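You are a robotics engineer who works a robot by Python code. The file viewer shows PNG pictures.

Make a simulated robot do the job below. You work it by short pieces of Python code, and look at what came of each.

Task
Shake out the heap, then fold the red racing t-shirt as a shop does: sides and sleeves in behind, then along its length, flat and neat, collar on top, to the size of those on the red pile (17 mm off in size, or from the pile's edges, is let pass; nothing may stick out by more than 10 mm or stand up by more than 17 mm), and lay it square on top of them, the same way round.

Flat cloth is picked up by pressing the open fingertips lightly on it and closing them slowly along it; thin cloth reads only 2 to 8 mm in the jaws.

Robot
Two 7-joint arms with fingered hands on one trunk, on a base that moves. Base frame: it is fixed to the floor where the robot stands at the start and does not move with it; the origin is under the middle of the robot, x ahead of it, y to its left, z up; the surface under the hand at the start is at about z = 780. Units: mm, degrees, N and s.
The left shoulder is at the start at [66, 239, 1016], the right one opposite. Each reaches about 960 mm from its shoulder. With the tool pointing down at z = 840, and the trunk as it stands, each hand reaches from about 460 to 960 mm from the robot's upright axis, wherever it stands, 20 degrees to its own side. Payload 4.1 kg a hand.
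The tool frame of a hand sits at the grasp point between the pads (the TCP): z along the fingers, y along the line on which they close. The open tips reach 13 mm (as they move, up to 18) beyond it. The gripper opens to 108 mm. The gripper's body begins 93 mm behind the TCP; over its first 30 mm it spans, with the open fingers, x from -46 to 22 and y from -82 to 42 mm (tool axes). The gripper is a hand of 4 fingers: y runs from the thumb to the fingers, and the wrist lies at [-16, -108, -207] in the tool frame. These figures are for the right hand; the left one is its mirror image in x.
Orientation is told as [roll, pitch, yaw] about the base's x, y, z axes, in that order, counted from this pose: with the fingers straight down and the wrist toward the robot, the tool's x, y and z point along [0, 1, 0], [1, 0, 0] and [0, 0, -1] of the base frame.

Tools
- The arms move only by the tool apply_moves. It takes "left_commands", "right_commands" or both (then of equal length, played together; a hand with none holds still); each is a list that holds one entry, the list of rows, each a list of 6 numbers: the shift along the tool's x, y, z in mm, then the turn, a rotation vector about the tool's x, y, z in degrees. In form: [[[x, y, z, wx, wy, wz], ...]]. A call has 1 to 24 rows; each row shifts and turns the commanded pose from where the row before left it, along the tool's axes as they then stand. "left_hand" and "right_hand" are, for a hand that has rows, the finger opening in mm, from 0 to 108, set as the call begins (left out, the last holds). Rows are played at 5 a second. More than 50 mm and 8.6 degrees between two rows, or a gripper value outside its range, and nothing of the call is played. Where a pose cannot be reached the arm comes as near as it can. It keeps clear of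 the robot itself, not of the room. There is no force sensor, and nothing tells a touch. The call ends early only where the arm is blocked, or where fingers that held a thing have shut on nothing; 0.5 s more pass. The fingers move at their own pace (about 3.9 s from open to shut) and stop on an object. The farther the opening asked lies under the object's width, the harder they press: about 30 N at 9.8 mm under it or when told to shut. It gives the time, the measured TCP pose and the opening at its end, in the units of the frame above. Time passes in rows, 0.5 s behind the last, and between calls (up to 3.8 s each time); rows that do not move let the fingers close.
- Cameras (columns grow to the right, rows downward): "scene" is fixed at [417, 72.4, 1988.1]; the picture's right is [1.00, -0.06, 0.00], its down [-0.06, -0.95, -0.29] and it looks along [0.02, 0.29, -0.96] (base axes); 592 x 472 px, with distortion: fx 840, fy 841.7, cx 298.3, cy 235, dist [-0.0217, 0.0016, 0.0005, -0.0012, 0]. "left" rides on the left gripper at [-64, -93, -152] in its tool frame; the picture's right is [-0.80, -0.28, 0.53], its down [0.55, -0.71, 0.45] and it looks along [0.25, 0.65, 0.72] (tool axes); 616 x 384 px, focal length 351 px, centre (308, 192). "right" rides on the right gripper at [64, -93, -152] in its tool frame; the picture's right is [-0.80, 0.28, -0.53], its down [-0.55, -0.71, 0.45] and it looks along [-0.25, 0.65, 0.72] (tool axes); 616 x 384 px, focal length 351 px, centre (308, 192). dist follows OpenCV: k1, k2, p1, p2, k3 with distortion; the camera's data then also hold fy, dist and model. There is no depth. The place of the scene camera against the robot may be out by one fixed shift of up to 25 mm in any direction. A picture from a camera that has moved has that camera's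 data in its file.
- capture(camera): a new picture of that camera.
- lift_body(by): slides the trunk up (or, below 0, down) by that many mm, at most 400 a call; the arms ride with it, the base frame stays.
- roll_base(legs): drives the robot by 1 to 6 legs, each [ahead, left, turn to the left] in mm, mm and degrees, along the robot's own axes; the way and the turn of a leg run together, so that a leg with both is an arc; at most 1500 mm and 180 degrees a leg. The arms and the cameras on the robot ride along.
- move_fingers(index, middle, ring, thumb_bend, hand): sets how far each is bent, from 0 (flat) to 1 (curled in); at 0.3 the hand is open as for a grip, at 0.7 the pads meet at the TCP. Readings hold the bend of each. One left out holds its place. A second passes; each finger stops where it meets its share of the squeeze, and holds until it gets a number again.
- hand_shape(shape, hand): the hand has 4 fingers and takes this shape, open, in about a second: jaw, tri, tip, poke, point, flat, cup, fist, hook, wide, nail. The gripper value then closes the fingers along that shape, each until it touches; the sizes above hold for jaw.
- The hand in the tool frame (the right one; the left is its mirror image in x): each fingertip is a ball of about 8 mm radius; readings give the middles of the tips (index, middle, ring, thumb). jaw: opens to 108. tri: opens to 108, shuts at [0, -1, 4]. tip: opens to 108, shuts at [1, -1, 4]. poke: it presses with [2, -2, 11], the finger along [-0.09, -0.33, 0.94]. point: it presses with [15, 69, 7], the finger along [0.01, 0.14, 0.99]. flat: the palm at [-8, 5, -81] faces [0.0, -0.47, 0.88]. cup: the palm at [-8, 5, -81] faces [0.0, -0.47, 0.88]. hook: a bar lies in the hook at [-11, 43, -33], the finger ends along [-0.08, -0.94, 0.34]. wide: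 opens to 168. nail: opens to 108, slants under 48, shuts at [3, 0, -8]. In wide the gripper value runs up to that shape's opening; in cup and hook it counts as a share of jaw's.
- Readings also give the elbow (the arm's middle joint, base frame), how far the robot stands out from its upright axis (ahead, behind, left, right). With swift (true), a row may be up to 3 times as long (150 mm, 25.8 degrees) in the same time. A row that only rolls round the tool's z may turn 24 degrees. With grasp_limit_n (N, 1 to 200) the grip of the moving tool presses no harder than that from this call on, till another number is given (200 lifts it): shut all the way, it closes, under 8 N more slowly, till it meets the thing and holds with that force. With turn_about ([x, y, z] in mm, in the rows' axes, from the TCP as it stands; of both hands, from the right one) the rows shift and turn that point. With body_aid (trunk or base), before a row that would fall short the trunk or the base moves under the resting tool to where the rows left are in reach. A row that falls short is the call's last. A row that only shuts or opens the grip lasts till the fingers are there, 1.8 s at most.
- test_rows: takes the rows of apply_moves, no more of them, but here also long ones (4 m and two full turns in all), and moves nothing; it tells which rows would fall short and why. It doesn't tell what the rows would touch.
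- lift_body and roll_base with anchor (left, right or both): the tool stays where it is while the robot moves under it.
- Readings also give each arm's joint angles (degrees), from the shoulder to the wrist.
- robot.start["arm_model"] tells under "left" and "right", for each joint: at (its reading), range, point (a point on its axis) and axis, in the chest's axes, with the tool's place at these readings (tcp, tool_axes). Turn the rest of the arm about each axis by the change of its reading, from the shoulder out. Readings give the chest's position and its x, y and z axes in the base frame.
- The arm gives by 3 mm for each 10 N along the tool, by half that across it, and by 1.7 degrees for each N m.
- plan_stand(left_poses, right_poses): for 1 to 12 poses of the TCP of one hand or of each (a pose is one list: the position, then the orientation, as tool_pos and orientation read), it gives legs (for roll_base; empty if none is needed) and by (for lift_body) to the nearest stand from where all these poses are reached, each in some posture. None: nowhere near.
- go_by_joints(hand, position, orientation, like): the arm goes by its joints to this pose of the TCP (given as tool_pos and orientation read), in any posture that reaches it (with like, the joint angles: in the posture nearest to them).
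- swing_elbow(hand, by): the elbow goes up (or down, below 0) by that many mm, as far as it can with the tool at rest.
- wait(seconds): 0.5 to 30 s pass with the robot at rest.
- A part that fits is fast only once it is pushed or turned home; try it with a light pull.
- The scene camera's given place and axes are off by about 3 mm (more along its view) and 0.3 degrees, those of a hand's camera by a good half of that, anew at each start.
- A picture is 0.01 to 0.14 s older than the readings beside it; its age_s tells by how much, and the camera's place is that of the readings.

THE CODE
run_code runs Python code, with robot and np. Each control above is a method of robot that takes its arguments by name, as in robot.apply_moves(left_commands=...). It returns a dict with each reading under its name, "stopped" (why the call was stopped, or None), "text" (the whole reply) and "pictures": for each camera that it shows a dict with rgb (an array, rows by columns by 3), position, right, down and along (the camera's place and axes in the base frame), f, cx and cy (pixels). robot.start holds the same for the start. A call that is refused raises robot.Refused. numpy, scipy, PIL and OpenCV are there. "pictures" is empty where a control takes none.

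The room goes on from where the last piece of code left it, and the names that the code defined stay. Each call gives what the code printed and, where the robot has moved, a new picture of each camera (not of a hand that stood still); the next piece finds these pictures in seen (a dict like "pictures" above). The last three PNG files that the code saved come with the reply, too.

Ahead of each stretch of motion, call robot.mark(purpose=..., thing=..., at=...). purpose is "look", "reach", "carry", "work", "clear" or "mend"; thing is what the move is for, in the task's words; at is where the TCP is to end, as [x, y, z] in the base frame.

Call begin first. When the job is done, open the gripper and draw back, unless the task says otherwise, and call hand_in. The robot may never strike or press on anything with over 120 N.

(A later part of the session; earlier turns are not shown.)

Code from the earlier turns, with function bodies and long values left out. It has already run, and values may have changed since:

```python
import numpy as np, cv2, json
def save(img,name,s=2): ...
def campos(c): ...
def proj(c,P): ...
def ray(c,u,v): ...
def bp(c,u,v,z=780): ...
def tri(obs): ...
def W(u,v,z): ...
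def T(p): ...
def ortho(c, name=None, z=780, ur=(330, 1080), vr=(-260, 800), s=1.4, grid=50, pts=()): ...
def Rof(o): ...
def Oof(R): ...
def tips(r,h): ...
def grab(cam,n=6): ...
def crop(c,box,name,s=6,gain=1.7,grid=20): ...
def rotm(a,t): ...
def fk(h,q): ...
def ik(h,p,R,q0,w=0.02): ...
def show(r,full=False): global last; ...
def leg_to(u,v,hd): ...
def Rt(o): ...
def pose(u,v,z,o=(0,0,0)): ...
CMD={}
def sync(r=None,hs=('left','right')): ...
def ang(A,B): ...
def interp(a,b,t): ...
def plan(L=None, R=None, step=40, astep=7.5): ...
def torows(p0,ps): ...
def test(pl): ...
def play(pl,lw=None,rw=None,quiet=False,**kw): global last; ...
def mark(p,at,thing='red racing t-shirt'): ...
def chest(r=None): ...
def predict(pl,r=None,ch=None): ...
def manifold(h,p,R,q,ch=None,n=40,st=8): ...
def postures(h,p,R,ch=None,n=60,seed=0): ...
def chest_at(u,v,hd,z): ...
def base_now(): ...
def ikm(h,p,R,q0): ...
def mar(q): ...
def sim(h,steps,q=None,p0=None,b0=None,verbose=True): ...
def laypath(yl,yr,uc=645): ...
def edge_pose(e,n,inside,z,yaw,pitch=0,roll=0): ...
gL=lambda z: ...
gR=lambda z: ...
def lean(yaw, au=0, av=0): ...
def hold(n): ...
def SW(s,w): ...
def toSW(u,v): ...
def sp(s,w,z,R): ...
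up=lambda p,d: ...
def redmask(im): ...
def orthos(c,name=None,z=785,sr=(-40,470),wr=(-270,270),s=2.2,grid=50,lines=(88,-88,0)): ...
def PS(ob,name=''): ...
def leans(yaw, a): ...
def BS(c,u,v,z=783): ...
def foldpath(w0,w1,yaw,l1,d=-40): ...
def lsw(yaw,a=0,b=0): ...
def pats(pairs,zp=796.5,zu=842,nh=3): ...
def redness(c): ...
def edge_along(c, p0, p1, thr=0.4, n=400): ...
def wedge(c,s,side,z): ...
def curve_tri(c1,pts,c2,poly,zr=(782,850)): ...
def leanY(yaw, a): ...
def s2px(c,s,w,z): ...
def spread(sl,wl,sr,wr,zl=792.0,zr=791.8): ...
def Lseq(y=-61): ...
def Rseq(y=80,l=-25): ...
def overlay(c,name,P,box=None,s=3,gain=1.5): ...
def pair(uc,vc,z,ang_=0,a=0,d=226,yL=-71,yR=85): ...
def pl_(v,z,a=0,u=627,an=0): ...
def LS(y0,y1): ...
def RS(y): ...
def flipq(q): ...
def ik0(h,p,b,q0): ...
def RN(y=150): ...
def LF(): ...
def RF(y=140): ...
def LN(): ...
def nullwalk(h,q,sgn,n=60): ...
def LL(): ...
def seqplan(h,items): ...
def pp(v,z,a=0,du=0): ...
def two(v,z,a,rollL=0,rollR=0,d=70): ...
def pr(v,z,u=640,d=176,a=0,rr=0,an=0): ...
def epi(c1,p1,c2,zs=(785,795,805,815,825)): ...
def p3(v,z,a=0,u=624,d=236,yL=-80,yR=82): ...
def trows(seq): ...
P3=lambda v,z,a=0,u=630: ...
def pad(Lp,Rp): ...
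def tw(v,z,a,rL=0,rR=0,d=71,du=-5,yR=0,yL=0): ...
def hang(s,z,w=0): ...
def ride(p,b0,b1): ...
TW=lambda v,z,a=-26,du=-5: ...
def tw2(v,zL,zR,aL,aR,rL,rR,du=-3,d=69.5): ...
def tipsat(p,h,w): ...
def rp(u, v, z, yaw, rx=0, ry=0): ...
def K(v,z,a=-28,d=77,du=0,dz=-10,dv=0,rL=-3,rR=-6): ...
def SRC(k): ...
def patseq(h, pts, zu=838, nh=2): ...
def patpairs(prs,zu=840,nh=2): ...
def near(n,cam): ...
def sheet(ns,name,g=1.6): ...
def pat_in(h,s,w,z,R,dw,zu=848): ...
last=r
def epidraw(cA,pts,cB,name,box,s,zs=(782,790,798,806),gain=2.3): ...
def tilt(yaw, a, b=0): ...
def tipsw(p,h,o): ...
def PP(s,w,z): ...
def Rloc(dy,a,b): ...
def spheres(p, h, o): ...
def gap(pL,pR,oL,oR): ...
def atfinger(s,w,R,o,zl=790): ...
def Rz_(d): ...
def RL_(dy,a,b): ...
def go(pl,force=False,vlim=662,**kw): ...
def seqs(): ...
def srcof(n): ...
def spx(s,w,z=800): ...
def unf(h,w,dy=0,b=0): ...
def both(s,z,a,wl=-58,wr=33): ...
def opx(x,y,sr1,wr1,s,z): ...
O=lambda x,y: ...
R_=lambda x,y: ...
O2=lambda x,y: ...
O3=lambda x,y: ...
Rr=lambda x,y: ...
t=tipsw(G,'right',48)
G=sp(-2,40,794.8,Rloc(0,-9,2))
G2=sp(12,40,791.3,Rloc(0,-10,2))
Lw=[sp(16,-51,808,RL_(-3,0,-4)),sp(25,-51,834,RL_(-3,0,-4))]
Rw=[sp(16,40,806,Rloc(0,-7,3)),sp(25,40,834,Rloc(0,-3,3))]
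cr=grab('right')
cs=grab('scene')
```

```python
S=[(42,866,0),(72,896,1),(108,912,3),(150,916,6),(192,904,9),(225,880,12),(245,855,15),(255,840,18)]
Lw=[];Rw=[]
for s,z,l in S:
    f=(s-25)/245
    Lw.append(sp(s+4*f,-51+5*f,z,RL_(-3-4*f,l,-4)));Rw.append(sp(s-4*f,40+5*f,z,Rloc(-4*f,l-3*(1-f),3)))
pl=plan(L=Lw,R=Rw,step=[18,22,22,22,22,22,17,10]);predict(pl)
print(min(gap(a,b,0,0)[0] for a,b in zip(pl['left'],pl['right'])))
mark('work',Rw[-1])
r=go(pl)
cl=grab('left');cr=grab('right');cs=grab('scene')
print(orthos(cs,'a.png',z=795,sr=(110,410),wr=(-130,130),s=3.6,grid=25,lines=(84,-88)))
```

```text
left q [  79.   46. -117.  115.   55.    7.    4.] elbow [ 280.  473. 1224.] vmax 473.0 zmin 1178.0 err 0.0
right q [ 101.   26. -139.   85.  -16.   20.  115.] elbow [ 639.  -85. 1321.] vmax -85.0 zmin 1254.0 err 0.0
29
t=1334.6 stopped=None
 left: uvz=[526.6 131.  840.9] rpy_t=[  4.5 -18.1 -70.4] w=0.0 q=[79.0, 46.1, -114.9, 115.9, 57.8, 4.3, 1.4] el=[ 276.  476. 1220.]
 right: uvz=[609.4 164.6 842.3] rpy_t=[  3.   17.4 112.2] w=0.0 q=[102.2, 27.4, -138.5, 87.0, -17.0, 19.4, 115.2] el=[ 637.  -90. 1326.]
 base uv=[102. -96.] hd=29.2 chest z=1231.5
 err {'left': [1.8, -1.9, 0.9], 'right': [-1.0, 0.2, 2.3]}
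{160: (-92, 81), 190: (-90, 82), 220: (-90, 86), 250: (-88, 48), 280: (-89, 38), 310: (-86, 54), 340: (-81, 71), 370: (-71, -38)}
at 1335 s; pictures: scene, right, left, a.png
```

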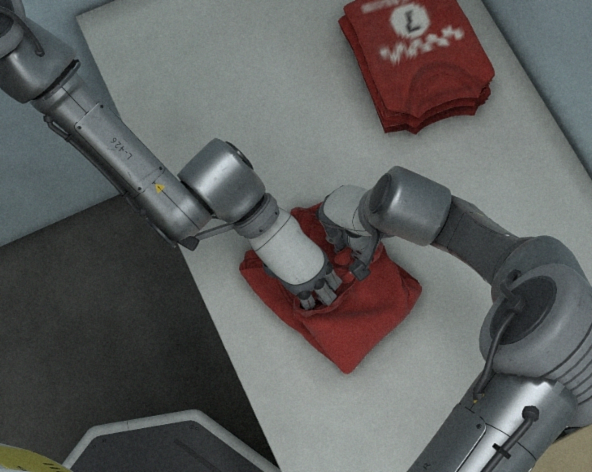

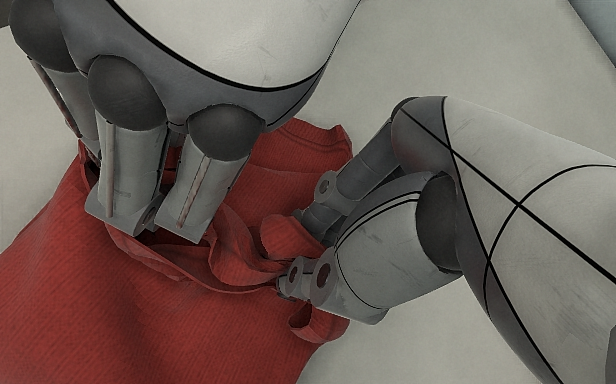

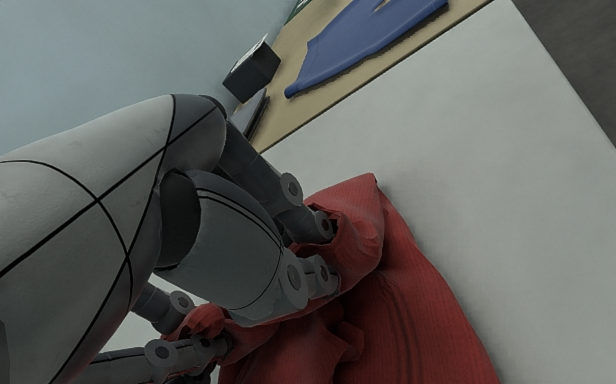

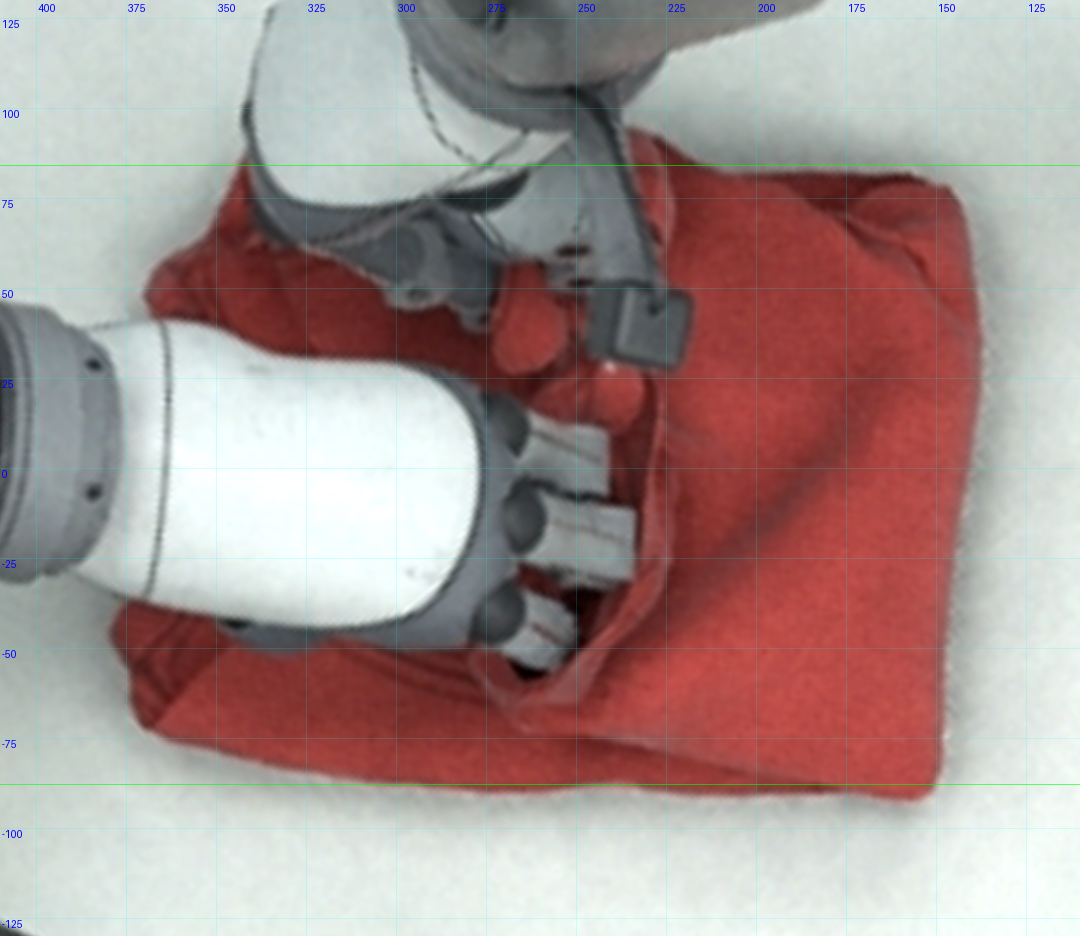

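```python
Lw=[sp(269,-46,829,RL_(-7,22,-4)),sp(277,-46,819,RL_(-7,26,-4))];Rw=[sp(263,43,829,Rloc(-4,21,3)),sp(274,42,819,Rloc(-4,24,3))]
pl=plan(L=Lw,R=Rw,step=7);predict(pl);print(min(gap(a,b,0,0)[0] for a,b in zip(pl['left'],pl['right'])))
mark('work',Rw[-1])
r=go(pl)
cl=grab('left');cr=grab('right');cs=grab('scene')
print(orthos(cs,'a.png',z=795,sr=(110,410),wr=(-130,130),s=3.6,grid=25,lines=(84,-88)))
```

```text
left q [  78.   45. -124.  109.   54.   23.    2.] elbow [ 278.  476. 1210.] vmax 476.0 zmin 1210.0 err 0.0
right q [ 103.   17. -143.   80.  -14.   23.  120.] elbow [ 610.  -33. 1310.] vmax -33.0 zmin 1310.0 err 0.0
25
t=1336.3 stopped=None
 left: uvz=[518.7 147.7 819.9] rpy_t=[  4.5 -26.  -71. ] w=0.0 q=[77.9, 45.1, -122.9, 109.6, 54.6, 21.5, 1.2] el=[ 275.  475. 1212.]
 right: uvz=[597.3 184.5 821.5] rpy_t=[  3.4  23.9 112.3] w=0.0 q=[102.6, 18.2, -141.7, 79.7, -17.8, 23.6, 122.6] el=[ 610.  -37. 1314.]
 base uv=[102. -96.] hd=29.2 chest z=1235.2
 err {'left': [1.3, -1.9, 0.9], 'right': [-1.1, 0.6, 2.5]}
{160: (-92, 80), 190: (-91, 82), 220: (-91, 82), 250: (-89, 87), 280: (-89, 22), 310: (-86, 37), 340: (-81, 48), 370: (-72, 52)}
at 1347 s; pictures: scene, right, left, a.png
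```

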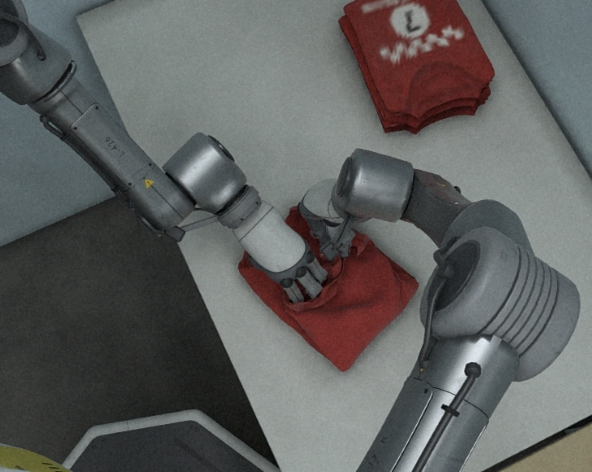

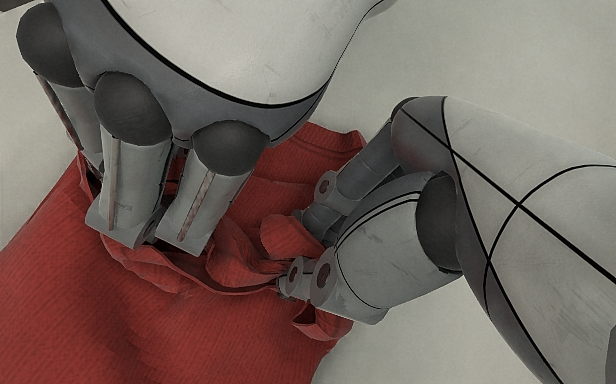

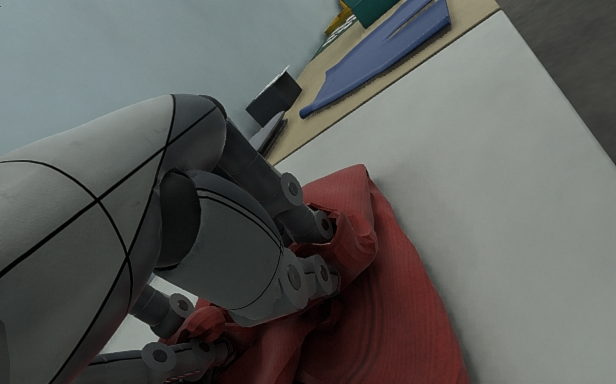

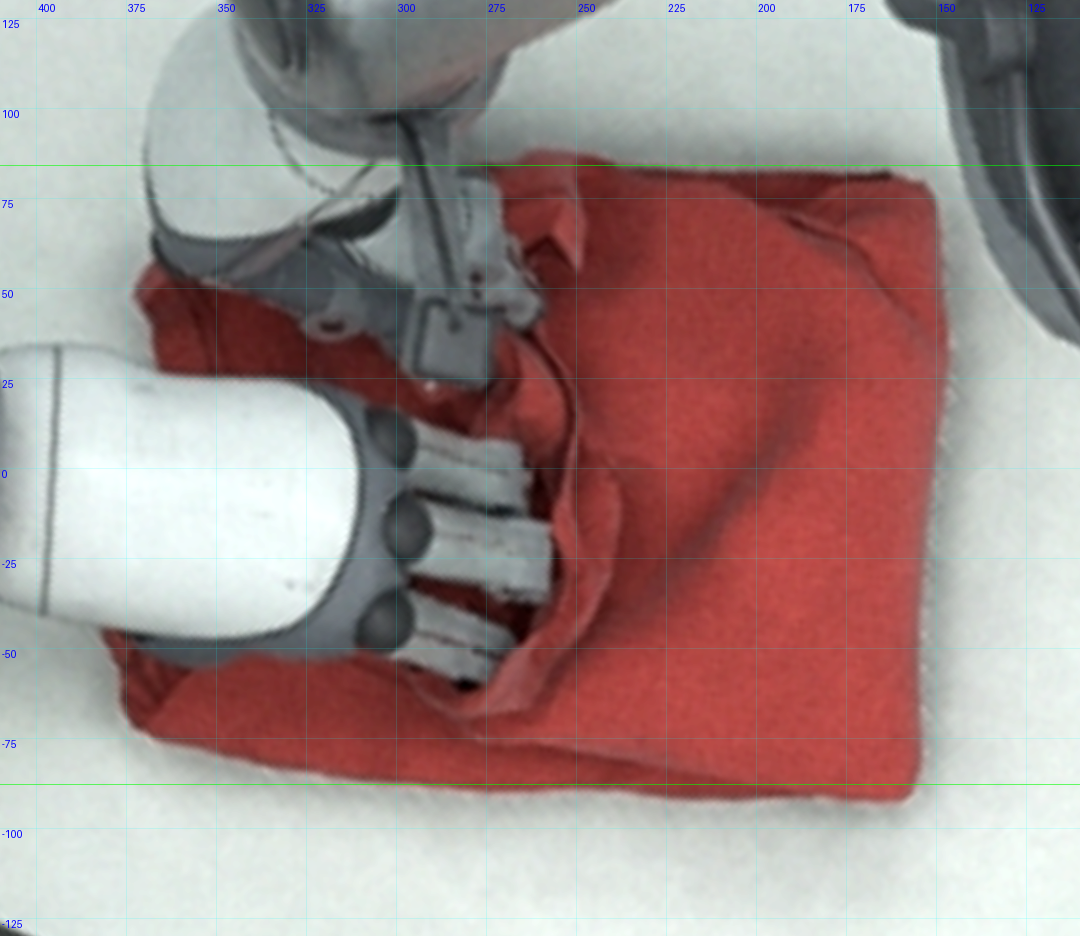

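```python
fl=lambda s,z,l,w=-46:sp(s,w,z,RL_(-7,l,-4))
fr=lambda s,z,l,w=42:sp(s,w,z,Rloc(-4,l,3))
Lw=[fl(280,819,23),fl(283,819,18),fl(286,819,12),fl(290,819,6)]+[fl(s,z,l) for s,z,l in [(297,819,1),(305,818,-3),(314,817,-6),(323,817,-8),(332,816,-10),(340,816,-10),(346,823,-10),(347,838,-9),(341,856,-6)]]
Rw=[fr(277,819,21),fr(280,819,16),fr(283,819,11),fr(287,819,5)]+[fr(s,z,l) for s,z,l in [(294,818,0),(302,817,-4),(311,816,-7),(320,815,-9),(329,815,-10),(337,815,-10),(343,822,-10),(344,838,-9),(338,856,-6)]]
pl={'left':Lw,'right':Rw};predict(pl);print(min(gap(a,b,30,30)[0] for a,b in zip(Lw,Rw)))
mark('clear',Rw[-1])
r=go(pl,lw=30,rw=30)
cl0,cr0,cs0=cl,cr,cs
cl=grab('left');cr=grab('right');cs=grab('scene')
print(orthos(cs,'a.png',z=795,sr=(110,410),wr=(-130,130),s=3.6,grid=25,lines=(84,-88)))
```

```text
left q [  92.   49. -123.  123.   60.  -15.    6.] elbow [ 282.  471. 1303.] vmax 476.0 zmin 1218.0 err 0.0
right q [  84.   34. -115.   86.  -20.   13.  105.] elbow [ 669. -151. 1230.] vmax -49.0 zmin 1168.0 err 0.0
25
t=1352.1 stopped=None
 left: uvz=[492.  205.2 856.8] rpy_t=[  4.3   5.8 -68.6] w=31.7 q=[90.0, 49.4, -119.7, 123.9, 60.7, -17.5, 5.3] el=[ 274.  476. 1295.]
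 right: uvz=[570.2 241.3 858.2] rpy_t=[  2.9  -6.3 110.4] w=30.2 q=[84.8, 34.8, -115.4, 87.8, -18.9, 11.7, 104.2] el=[ 667. -155. 1235.]
 base uv=[102. -96.] hd=29.2 chest z=1235.0
 err {'left': [1.6, -2.4, 0.8], 'right': [-1.2, -0.7, 2.2]}
{160: (-91, 81), 190: (-91, 84), 220: (-91, 84), 250: (-89, 86), 280: (-89, 81), 310: (-86, 49), 340: (-81, 49), 370: (-73, 44)}
at 1352 s; pictures: scene, right, left, a.png
```

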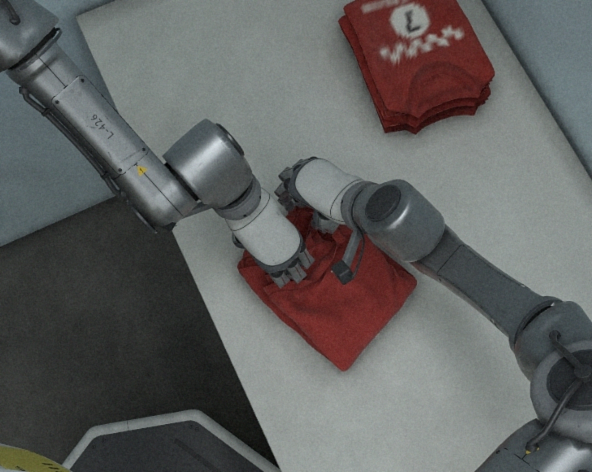

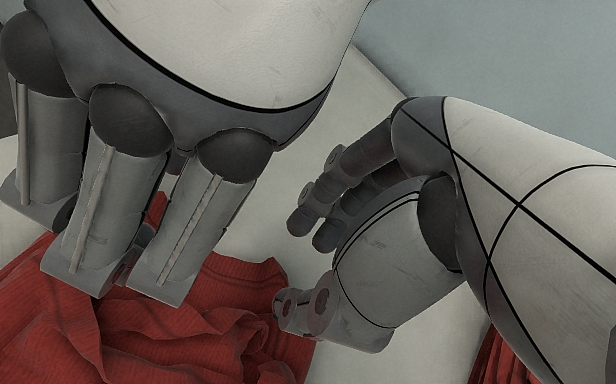

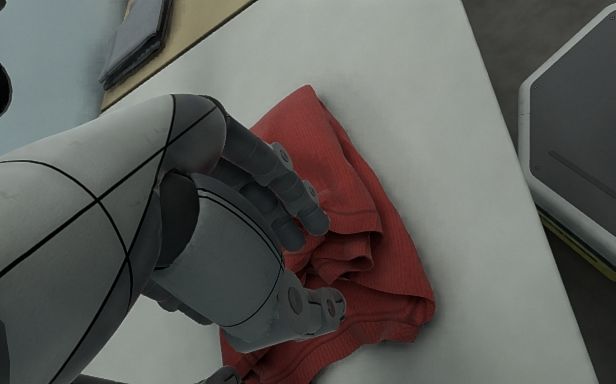

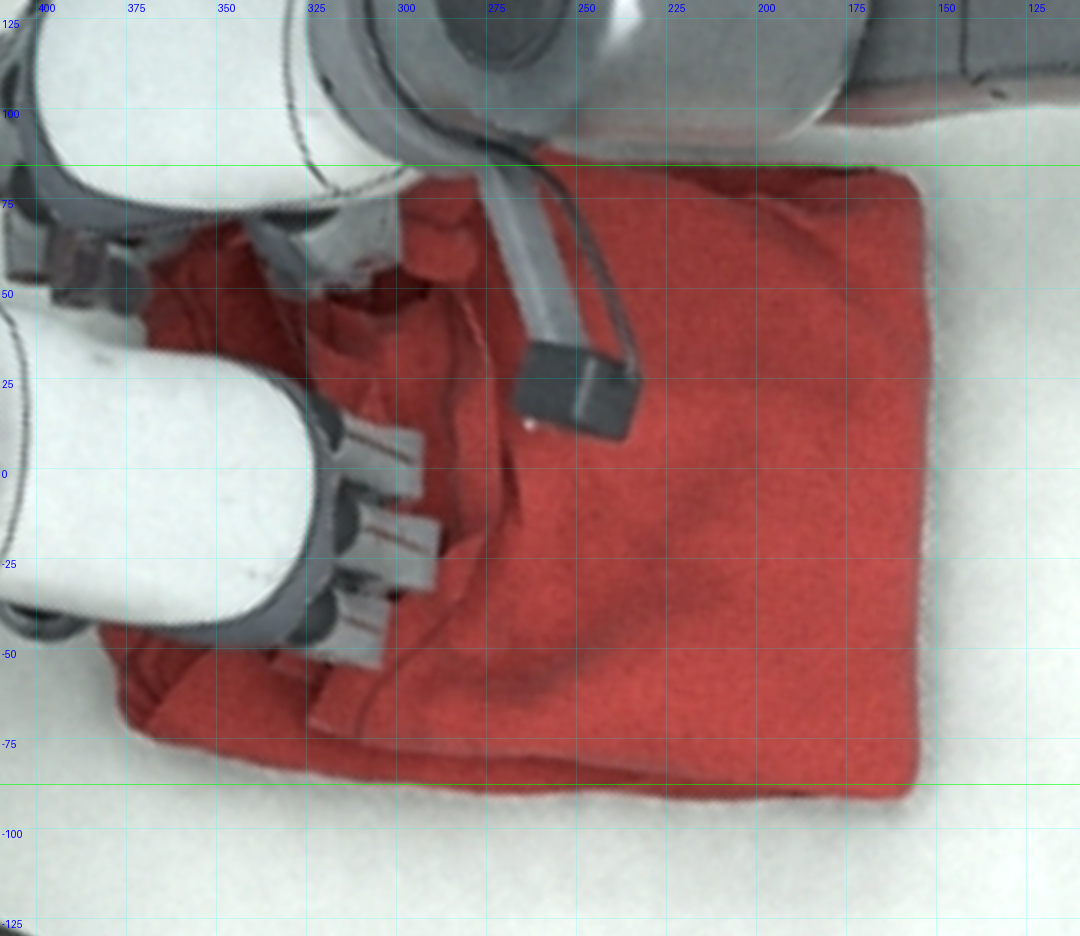

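```python
crop(cr,(0,220,330,384),'a.png',s=3.7,gain=1.7)
crop(cl,(220,170,450,384),'b.png',s=4.4,gain=1.9)
orthos(cs,'c.png',z=810,sr=(245,345),wr=(-90,95),s=6,grid=10,lines=())
```

```text
at 1352 s; pictures: a.png, b.png, c.png
```

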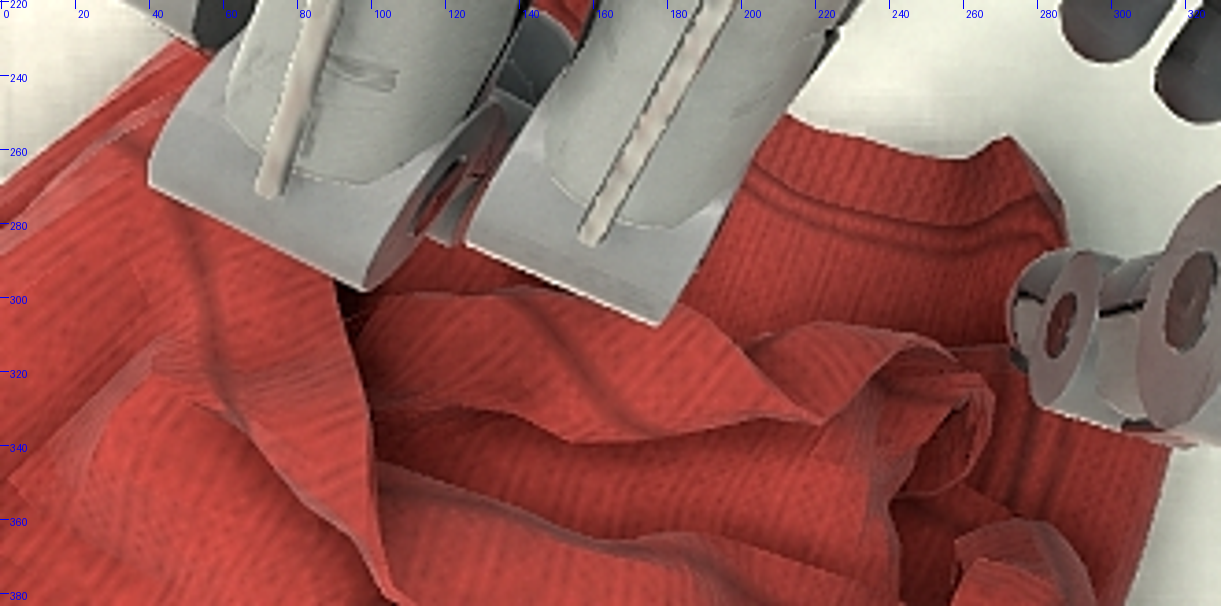

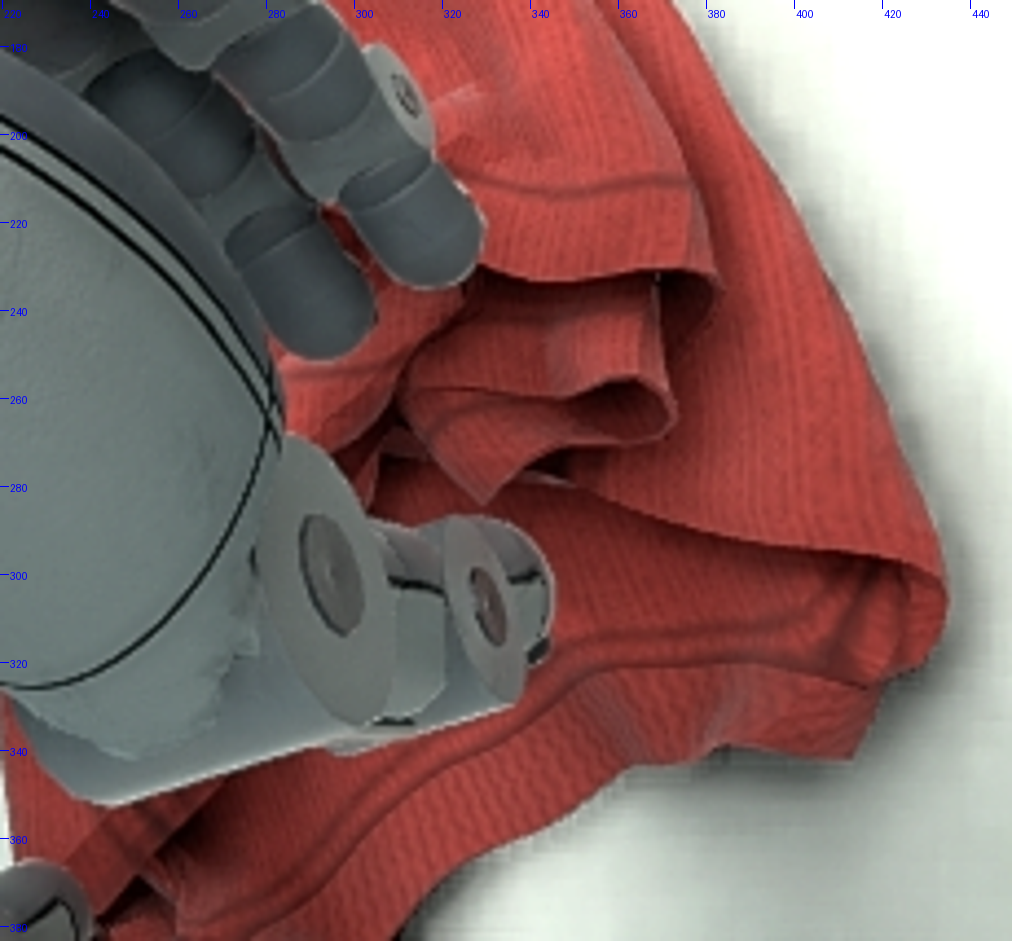

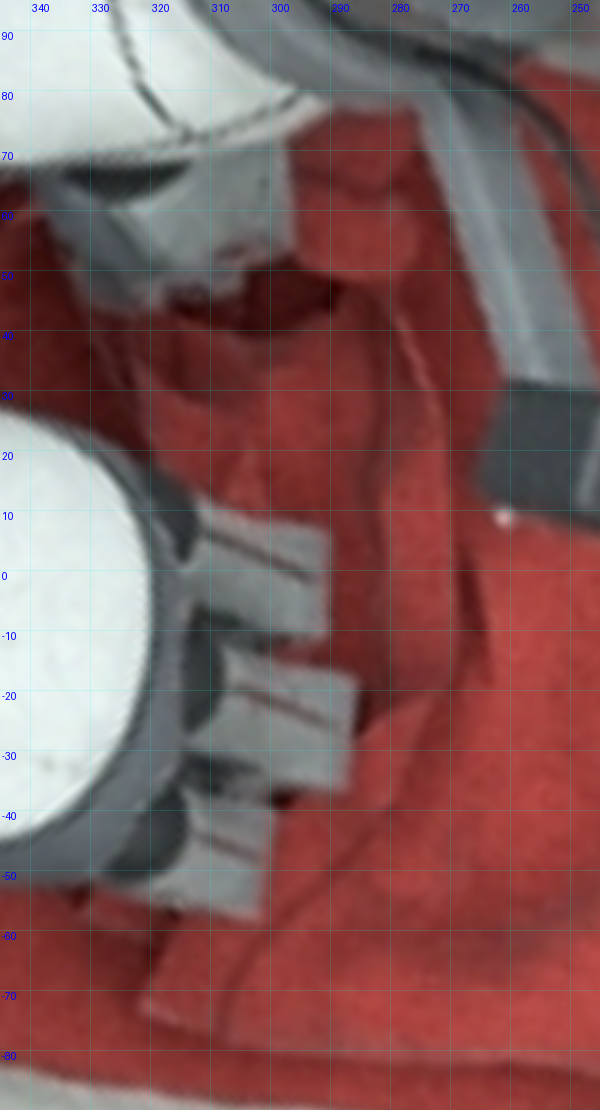

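```python
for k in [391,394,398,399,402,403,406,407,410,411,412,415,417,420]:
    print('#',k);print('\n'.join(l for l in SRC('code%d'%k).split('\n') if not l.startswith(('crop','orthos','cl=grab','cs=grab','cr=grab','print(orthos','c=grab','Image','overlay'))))
Rr=lambda x,y:(x/3.7-.5,220+y/3.7-.5)
for p in [(378,590),(372,450),(690,535),(400,465),(820,420),(575,440),(985,390),(1030,525)]:
    print(p,[BS(cr,*Rr(*p),z).tolist() for z in (805,815,825)])
```

```text
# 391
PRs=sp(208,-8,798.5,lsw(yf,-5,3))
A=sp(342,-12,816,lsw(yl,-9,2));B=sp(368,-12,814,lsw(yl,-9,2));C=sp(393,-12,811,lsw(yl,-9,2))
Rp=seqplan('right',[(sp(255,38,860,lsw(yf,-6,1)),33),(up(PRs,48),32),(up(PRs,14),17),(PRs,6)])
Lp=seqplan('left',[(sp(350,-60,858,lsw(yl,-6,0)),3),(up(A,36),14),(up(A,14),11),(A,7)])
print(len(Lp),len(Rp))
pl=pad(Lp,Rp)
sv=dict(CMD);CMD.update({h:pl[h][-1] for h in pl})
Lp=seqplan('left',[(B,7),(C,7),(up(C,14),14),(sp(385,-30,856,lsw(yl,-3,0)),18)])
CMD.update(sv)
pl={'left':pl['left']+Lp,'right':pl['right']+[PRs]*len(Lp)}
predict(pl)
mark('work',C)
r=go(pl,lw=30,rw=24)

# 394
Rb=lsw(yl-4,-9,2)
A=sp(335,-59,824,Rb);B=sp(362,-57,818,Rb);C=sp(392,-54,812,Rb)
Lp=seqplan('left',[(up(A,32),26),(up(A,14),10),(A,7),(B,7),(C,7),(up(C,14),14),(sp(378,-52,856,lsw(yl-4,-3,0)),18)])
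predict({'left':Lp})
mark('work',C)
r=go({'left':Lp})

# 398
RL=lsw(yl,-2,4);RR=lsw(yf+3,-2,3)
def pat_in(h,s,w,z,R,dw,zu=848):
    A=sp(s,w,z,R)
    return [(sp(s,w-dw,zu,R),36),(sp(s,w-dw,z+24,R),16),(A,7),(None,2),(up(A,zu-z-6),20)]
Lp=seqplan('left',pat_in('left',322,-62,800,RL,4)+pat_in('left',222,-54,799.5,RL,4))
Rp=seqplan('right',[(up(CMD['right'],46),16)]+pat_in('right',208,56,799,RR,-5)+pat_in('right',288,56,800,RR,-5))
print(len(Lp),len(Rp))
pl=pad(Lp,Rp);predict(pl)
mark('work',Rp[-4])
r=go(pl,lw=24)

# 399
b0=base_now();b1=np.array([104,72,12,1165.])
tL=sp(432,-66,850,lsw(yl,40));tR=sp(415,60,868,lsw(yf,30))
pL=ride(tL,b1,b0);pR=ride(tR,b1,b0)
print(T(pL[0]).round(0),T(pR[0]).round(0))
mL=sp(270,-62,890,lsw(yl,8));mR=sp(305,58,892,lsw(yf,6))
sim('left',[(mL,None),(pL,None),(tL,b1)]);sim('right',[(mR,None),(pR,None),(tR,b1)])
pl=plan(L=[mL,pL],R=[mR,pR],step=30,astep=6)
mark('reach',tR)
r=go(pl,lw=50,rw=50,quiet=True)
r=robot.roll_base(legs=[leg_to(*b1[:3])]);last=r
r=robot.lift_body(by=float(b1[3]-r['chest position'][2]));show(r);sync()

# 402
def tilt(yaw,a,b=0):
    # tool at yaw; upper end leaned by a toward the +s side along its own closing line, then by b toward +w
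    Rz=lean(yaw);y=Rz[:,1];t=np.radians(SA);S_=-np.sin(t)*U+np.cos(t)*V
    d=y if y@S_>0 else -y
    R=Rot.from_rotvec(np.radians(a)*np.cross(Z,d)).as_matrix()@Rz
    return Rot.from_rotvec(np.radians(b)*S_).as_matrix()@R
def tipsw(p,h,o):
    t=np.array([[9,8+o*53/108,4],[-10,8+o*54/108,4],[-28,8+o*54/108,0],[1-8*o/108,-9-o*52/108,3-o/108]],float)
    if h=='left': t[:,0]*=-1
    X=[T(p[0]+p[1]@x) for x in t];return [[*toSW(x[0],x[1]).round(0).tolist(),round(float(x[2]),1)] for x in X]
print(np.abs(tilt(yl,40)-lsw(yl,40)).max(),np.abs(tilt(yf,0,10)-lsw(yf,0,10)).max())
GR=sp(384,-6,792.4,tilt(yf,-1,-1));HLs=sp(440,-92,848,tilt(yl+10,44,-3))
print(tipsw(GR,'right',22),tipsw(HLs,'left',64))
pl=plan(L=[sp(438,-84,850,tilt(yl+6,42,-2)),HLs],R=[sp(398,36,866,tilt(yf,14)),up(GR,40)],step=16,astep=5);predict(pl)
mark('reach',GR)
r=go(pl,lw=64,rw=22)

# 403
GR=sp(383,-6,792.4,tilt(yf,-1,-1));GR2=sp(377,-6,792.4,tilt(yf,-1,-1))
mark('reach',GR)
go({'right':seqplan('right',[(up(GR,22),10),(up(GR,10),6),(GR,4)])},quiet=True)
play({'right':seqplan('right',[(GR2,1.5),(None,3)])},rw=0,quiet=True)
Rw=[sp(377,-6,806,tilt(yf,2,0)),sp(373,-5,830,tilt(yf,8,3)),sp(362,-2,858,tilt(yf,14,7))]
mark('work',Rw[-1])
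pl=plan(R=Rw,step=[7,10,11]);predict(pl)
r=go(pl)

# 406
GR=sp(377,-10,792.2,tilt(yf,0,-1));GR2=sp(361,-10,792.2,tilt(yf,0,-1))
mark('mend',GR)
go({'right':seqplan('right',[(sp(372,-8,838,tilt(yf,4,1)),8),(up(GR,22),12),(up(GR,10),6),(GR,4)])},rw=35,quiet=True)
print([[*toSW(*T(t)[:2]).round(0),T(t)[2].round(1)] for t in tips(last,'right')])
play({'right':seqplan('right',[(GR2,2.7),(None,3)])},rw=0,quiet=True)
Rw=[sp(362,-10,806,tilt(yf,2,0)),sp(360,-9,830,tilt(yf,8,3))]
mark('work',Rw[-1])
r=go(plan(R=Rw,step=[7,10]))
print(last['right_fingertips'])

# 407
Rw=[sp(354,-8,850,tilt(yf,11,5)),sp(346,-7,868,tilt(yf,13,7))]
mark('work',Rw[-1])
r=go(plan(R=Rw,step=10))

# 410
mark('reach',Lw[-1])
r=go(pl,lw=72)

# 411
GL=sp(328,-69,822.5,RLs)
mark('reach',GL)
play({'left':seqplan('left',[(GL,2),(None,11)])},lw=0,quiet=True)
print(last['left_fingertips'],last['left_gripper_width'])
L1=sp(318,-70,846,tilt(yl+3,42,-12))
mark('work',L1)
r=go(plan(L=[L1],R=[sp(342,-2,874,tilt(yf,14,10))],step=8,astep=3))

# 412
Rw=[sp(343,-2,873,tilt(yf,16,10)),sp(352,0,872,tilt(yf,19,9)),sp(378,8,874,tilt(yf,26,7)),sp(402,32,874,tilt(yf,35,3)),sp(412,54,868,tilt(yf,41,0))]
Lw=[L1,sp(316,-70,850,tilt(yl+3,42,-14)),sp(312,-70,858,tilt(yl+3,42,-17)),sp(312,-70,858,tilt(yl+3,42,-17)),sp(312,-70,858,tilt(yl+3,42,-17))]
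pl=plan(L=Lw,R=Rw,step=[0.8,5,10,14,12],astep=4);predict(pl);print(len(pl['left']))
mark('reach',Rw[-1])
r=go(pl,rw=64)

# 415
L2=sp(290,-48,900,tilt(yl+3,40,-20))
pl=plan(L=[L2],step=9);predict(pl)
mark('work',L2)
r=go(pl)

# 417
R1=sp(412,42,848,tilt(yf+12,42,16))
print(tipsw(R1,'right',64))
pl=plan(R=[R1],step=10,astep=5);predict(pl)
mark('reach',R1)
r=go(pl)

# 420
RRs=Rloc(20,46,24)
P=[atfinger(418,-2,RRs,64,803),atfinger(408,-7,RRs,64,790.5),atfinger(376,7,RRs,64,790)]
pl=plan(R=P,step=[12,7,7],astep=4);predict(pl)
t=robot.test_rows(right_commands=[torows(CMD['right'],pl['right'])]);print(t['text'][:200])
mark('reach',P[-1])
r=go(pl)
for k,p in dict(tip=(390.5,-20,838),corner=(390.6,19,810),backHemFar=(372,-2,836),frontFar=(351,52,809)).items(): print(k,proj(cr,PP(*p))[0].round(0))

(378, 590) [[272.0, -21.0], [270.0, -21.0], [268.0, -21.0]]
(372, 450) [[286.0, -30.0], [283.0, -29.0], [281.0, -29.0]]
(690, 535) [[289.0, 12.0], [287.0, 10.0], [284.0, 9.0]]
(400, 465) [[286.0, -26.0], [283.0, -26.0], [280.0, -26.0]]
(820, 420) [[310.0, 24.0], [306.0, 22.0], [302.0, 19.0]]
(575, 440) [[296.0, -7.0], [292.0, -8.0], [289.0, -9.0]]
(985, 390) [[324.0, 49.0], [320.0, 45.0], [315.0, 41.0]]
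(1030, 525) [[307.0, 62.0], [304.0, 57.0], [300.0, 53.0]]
at 1352 s; pictures: none, as the robot has not moved
```

```python
PRs=sp(182,14,800.5,Rloc(-2,-8,3))
Rb=RL_(-5,-9,1)
A=sp(274,-9,821,Rb);B=sp(320,-8,818,Rb);C=sp(356,-7,815,Rb)
Rp=seqplan('right',[(sp(250,42,866,Rloc(-3,-7,3)),30),(up(PRs,52),30),(up(PRs,16),18),(PRs,6)])
Lp=seqplan('left',[(sp(338,-48,860,RL_(-7,-6,-4)),3),(sp(300,-26,858,RL_(-6,-8,-2)),15),(up(A,32),14),(up(A,14),10),(A,7)])
print(len(Lp),len(Rp))
pl=pad(Lp,Rp)
sv=dict(CMD);CMD.update({h:pl[h][-1] for h in pl})
Lp=seqplan('left',[(B,7),(C,7),(up(C,14),14),(sp(362,-14,858,RL_(-5,-4,0)),16)])
CMD.update(sv)
pl={'left':pl['left']+Lp,'right':pl['right']+[PRs]*len(Lp)}
predict(pl);print([gap(a,b,30,24)[0] for a,b in zip(pl['left'],pl['right'])])
```

```text
12 11
left q [  91.   50. -115.  116.  102.  -19.  -30.] elbow [ 278.  473. 1304.] vmax 474.0 zmin 1287.0 err 0.0
right q [  68.   52. -109.   93.  -24.   18.   87.] elbow [ 673. -303. 1179.] vmax -179.0 zmin 1179.0 err 0.0
[30, 37, 28, 12, -2, -4, -14, -13, -14, -13, -12, -11, -10, -8, -3, 2, 8, 14, 21, 27, 33, 38, 44, 50, 56, 57, 66, 77]
at 1352 s; pictures: none, as the robot has not moved
```

```python
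A=sp(272,-9,823,Rb);B=sp(315,-8,820,Rb);C=sp(352,-7,817,Rb)
Rp=seqplan('right',[(sp(345,110,872,Rloc(-4,2,5)),22),(sp(372,165,880,Rloc(-4,14,6)),16)])
Lp=seqplan('left',[(sp(334,-47,860,RL_(-7,-6,-4)),4),(sp(300,-26,858,RL_(-6,-8,-2)),15),(up(A,30),14),(up(A,14),10),(A,7),(B,7),(C,7),(up(C,14),14),(sp(350,-10,860,RL_(-5,-6,0)),16)])
pl=pad(Lp,Rp);predict(pl);print(min(gap(a,b,30,30)[0] for a,b in zip(pl['left'],pl['right'])))
mark('work',C)
r=go(pl)
cl0,cr0,cs0=cl,cr,cs
cl=grab('left');cr=grab('right');cs=grab('scene')
print(orthos(cs,'a.png',z=800,sr=(110,410),wr=(-130,130),s=3.6,grid=25,lines=(84,-88)))
crop(cr,(0,150,260,384),'b.png',s=4.2,gain=1.6)
```

```text
left q [  94.   47. -117.  116.   99.  -18.  -24.] elbow [ 296.  460. 1313.] vmax 474.0 zmin 1288.0 err 0.0
right q [  91.    7. -133.   31.   -7.   55.  112.] elbow [ 584.    2. 1214.] vmax 2.0 zmin 1214.0 err 0.0
26
t=1360.1 stopped=None
 left: uvz=[520.3 229.3 861.3] rpy_t=[  0.2   5.9 -67.3] w=31.7 q=[94.5, 46.7, -118.1, 116.5, 96.9, -17.8, -22.0] el=[ 294.  458. 1318.]
 right: uvz=[667.  324.8 882.9] rpy_t=[  6.2  13.6 112.4] w=30.2 q=[91.2, 9.6, -127.5, 34.7, -14.0, 53.8, 114.5] el=[ 590.   -6. 1223.]
 base uv=[102. -96.] hd=29.2 chest z=1234.5
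 err {'left': [1.1, -1.6, 1.3], 'right': [-1.6, 0.1, 2.9]}
{220: (-90, 82), 250: (-91, 85), 280: (-89, 86), 310: (-89, 93), 340: (-86, 87), 370: (-82, 91), 400: (-75, 0)}
at 1360 s; pictures: scene, right, left, a.png, b.png
```

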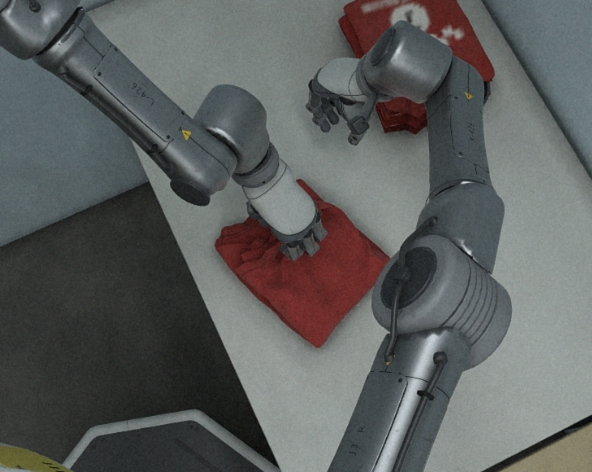

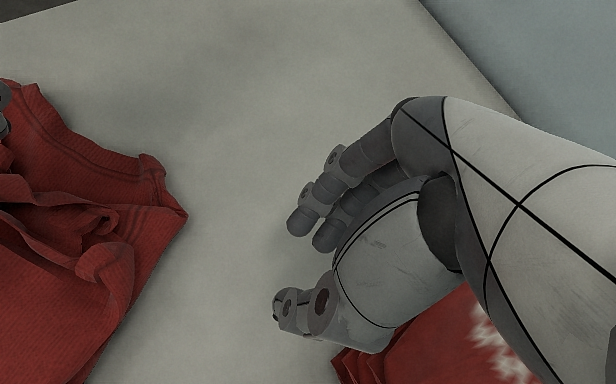

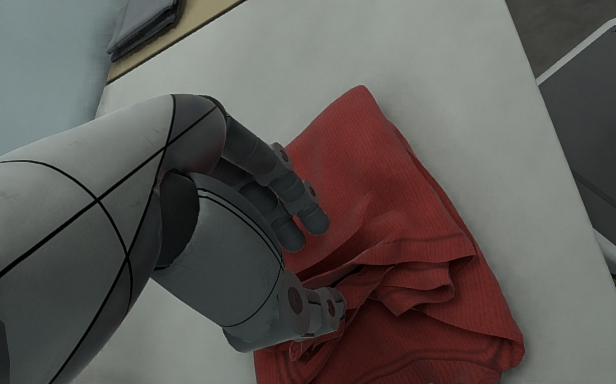

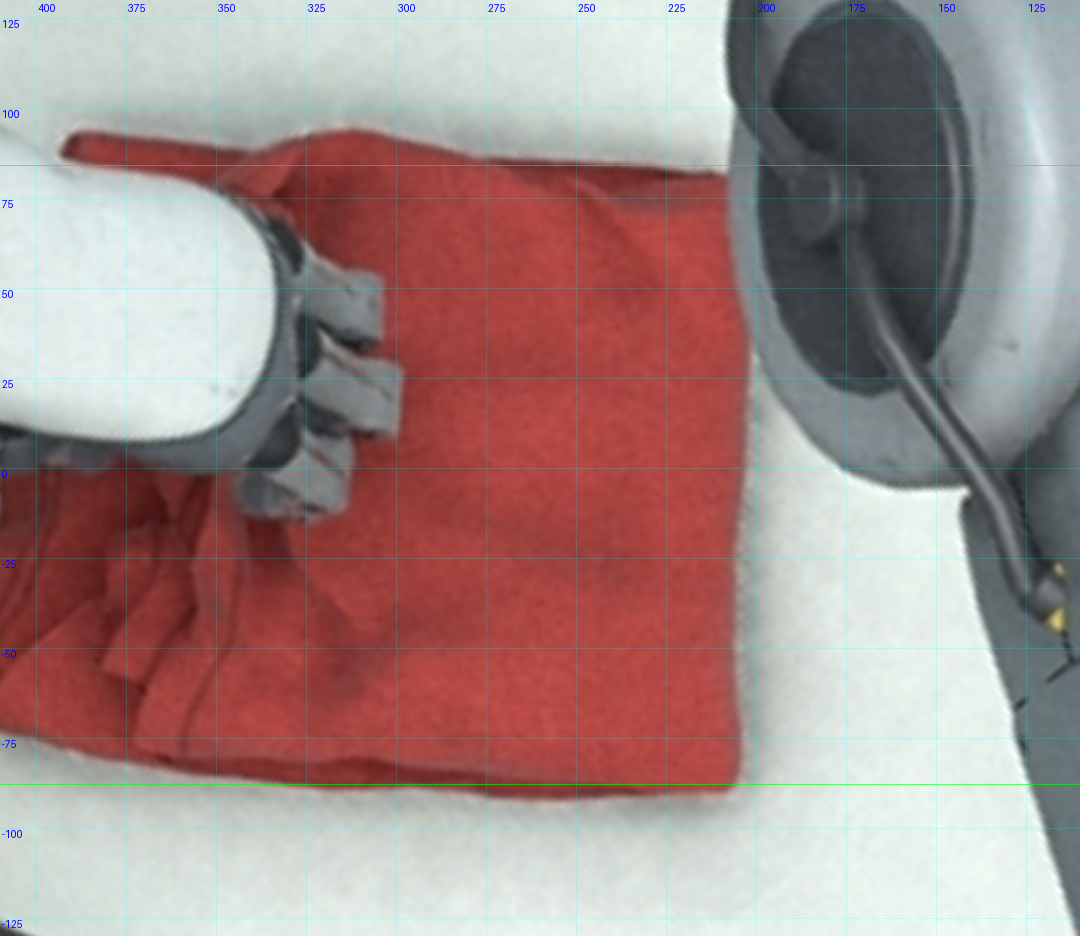

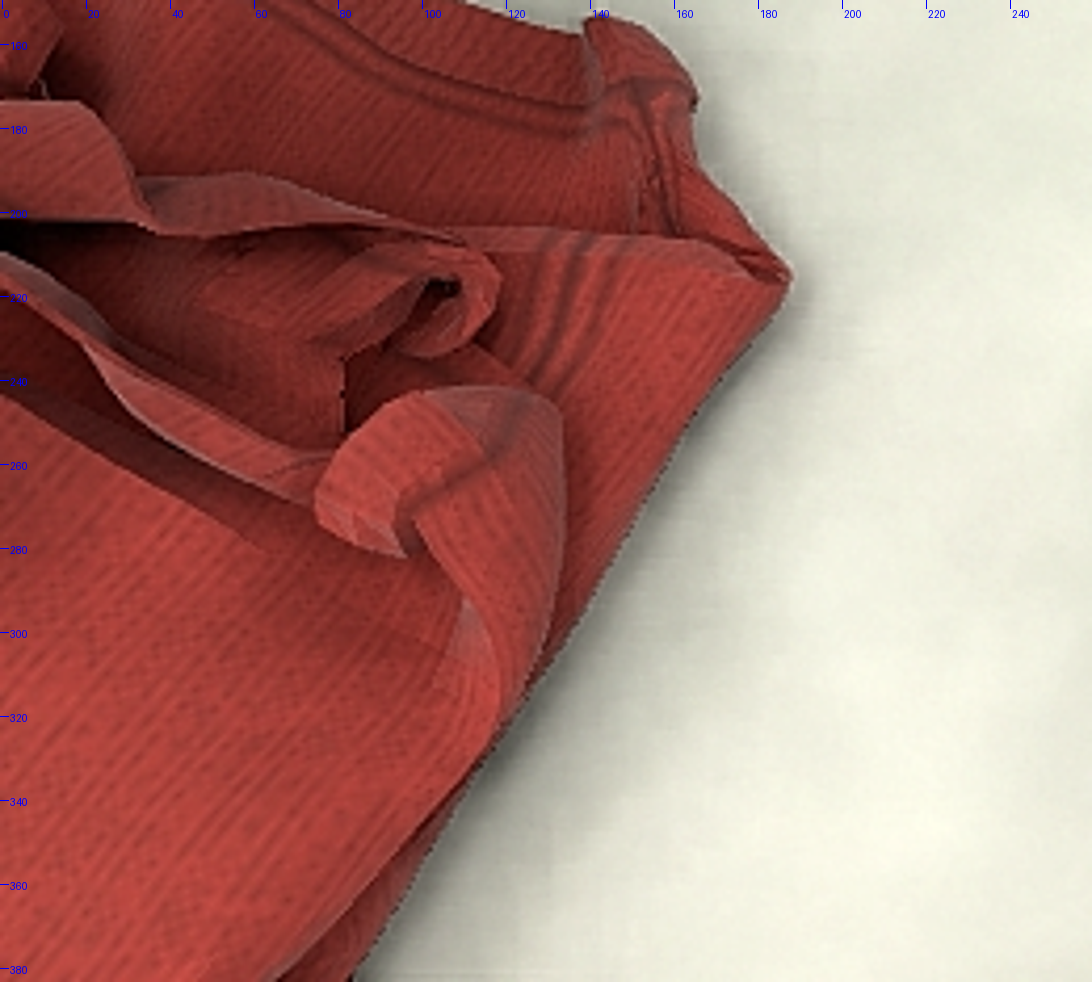

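```python
SO=SW(50,0).copy();print(SO)
print(orthos(cs,'a.png',z=800,sr=(140,400),wr=(-110,110),s=4.2,grid=20,lines=()))
Rr=lambda x,y:(x/4.2-.5,150+y/4.2-.5)
for nm,p in [('front edge a',(90,350)),('front edge b',(200,445)),('front edge c',(310,500)),('curl',(405,555)),('curl top',(480,390)),('back edge',(155,228)),('back fold',(250,175)),('flap corner',(497,290)),('shoulder',(793,275)),('tip',(600,20))]:
    print(nm,[BS(cr,*Rr(*p),z).tolist() for z in (790,805,815,825)])
for pin in [(168,30,-15,8,0),(170,50,-15,12,0),(175,45,-10,15,25),(175,20,-20,5,0),(172,-10,-20,0,0)]:
    P_=sp(pin[0],pin[1],801,Rloc(pin[4],pin[2],pin[3]))
    print(pin,[gap(sp(270,w,820,RL_(-5,l,0)),P_,14,8)[0] for w in (-9,15,40) for l in (-3,2)])
```

```text
[654.73083891 -36.90733296]
{160: (-90, 81), 190: (-90, 84), 220: (-91, 85), 250: (-88, 91), 280: (-88, 90), 310: (-84, 90), 340: (-78, 91), 370: (-68, -28)}
front edge a [[289.0, 10.0], [288.0, 15.0], [287.0, 19.0], [286.0, 23.0]]
front edge b [[282.0, 30.0], [282.0, 35.0], [281.0, 38.0], [281.0, 41.0]]
front edge c [[281.0, 48.0], [281.0, 51.0], [280.0, 54.0], [280.0, 56.0]]
curl [[279.0, 64.0], [279.0, 66.0], [279.0, 68.0], [278.0, 70.0]]
curl top [[306.0, 59.0], [304.0, 62.0], [303.0, 64.0], [302.0, 66.0]]
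back edge [[308.0, 6.0], [306.0, 12.0], [305.0, 16.0], [304.0, 20.0]]
back fold [[322.0, 12.0], [319.0, 17.0], [317.0, 21.0], [315.0, 25.0]]
flap corner [[322.0, 53.0], [319.0, 56.0], [317.0, 58.0], [315.0, 61.0]]
shoulder [[346.0, 93.0], [341.0, 94.0], [339.0, 95.0], [336.0, 96.0]]
tip [[372.0, 42.0], [367.0, 46.0], [363.0, 48.0], [359.0, 51.0]]
(168, 30, -15, 8, 0) [6, 10, 4, 9, 4, 9]
(170, 50, -15, 12, 0) [21, 24, 4, 8, 2, 7]
(175, 45, -10, 15, 25) [2, 6, -3, 0, -12, -9]
(175, 20, -20, 5, 0) [0, 5, 2, 6, 2, 7]
(172, -10, -20, 0, 0) [3, 8, 5, 9, 7, 11]
at 1360 s; pictures: a.png
```

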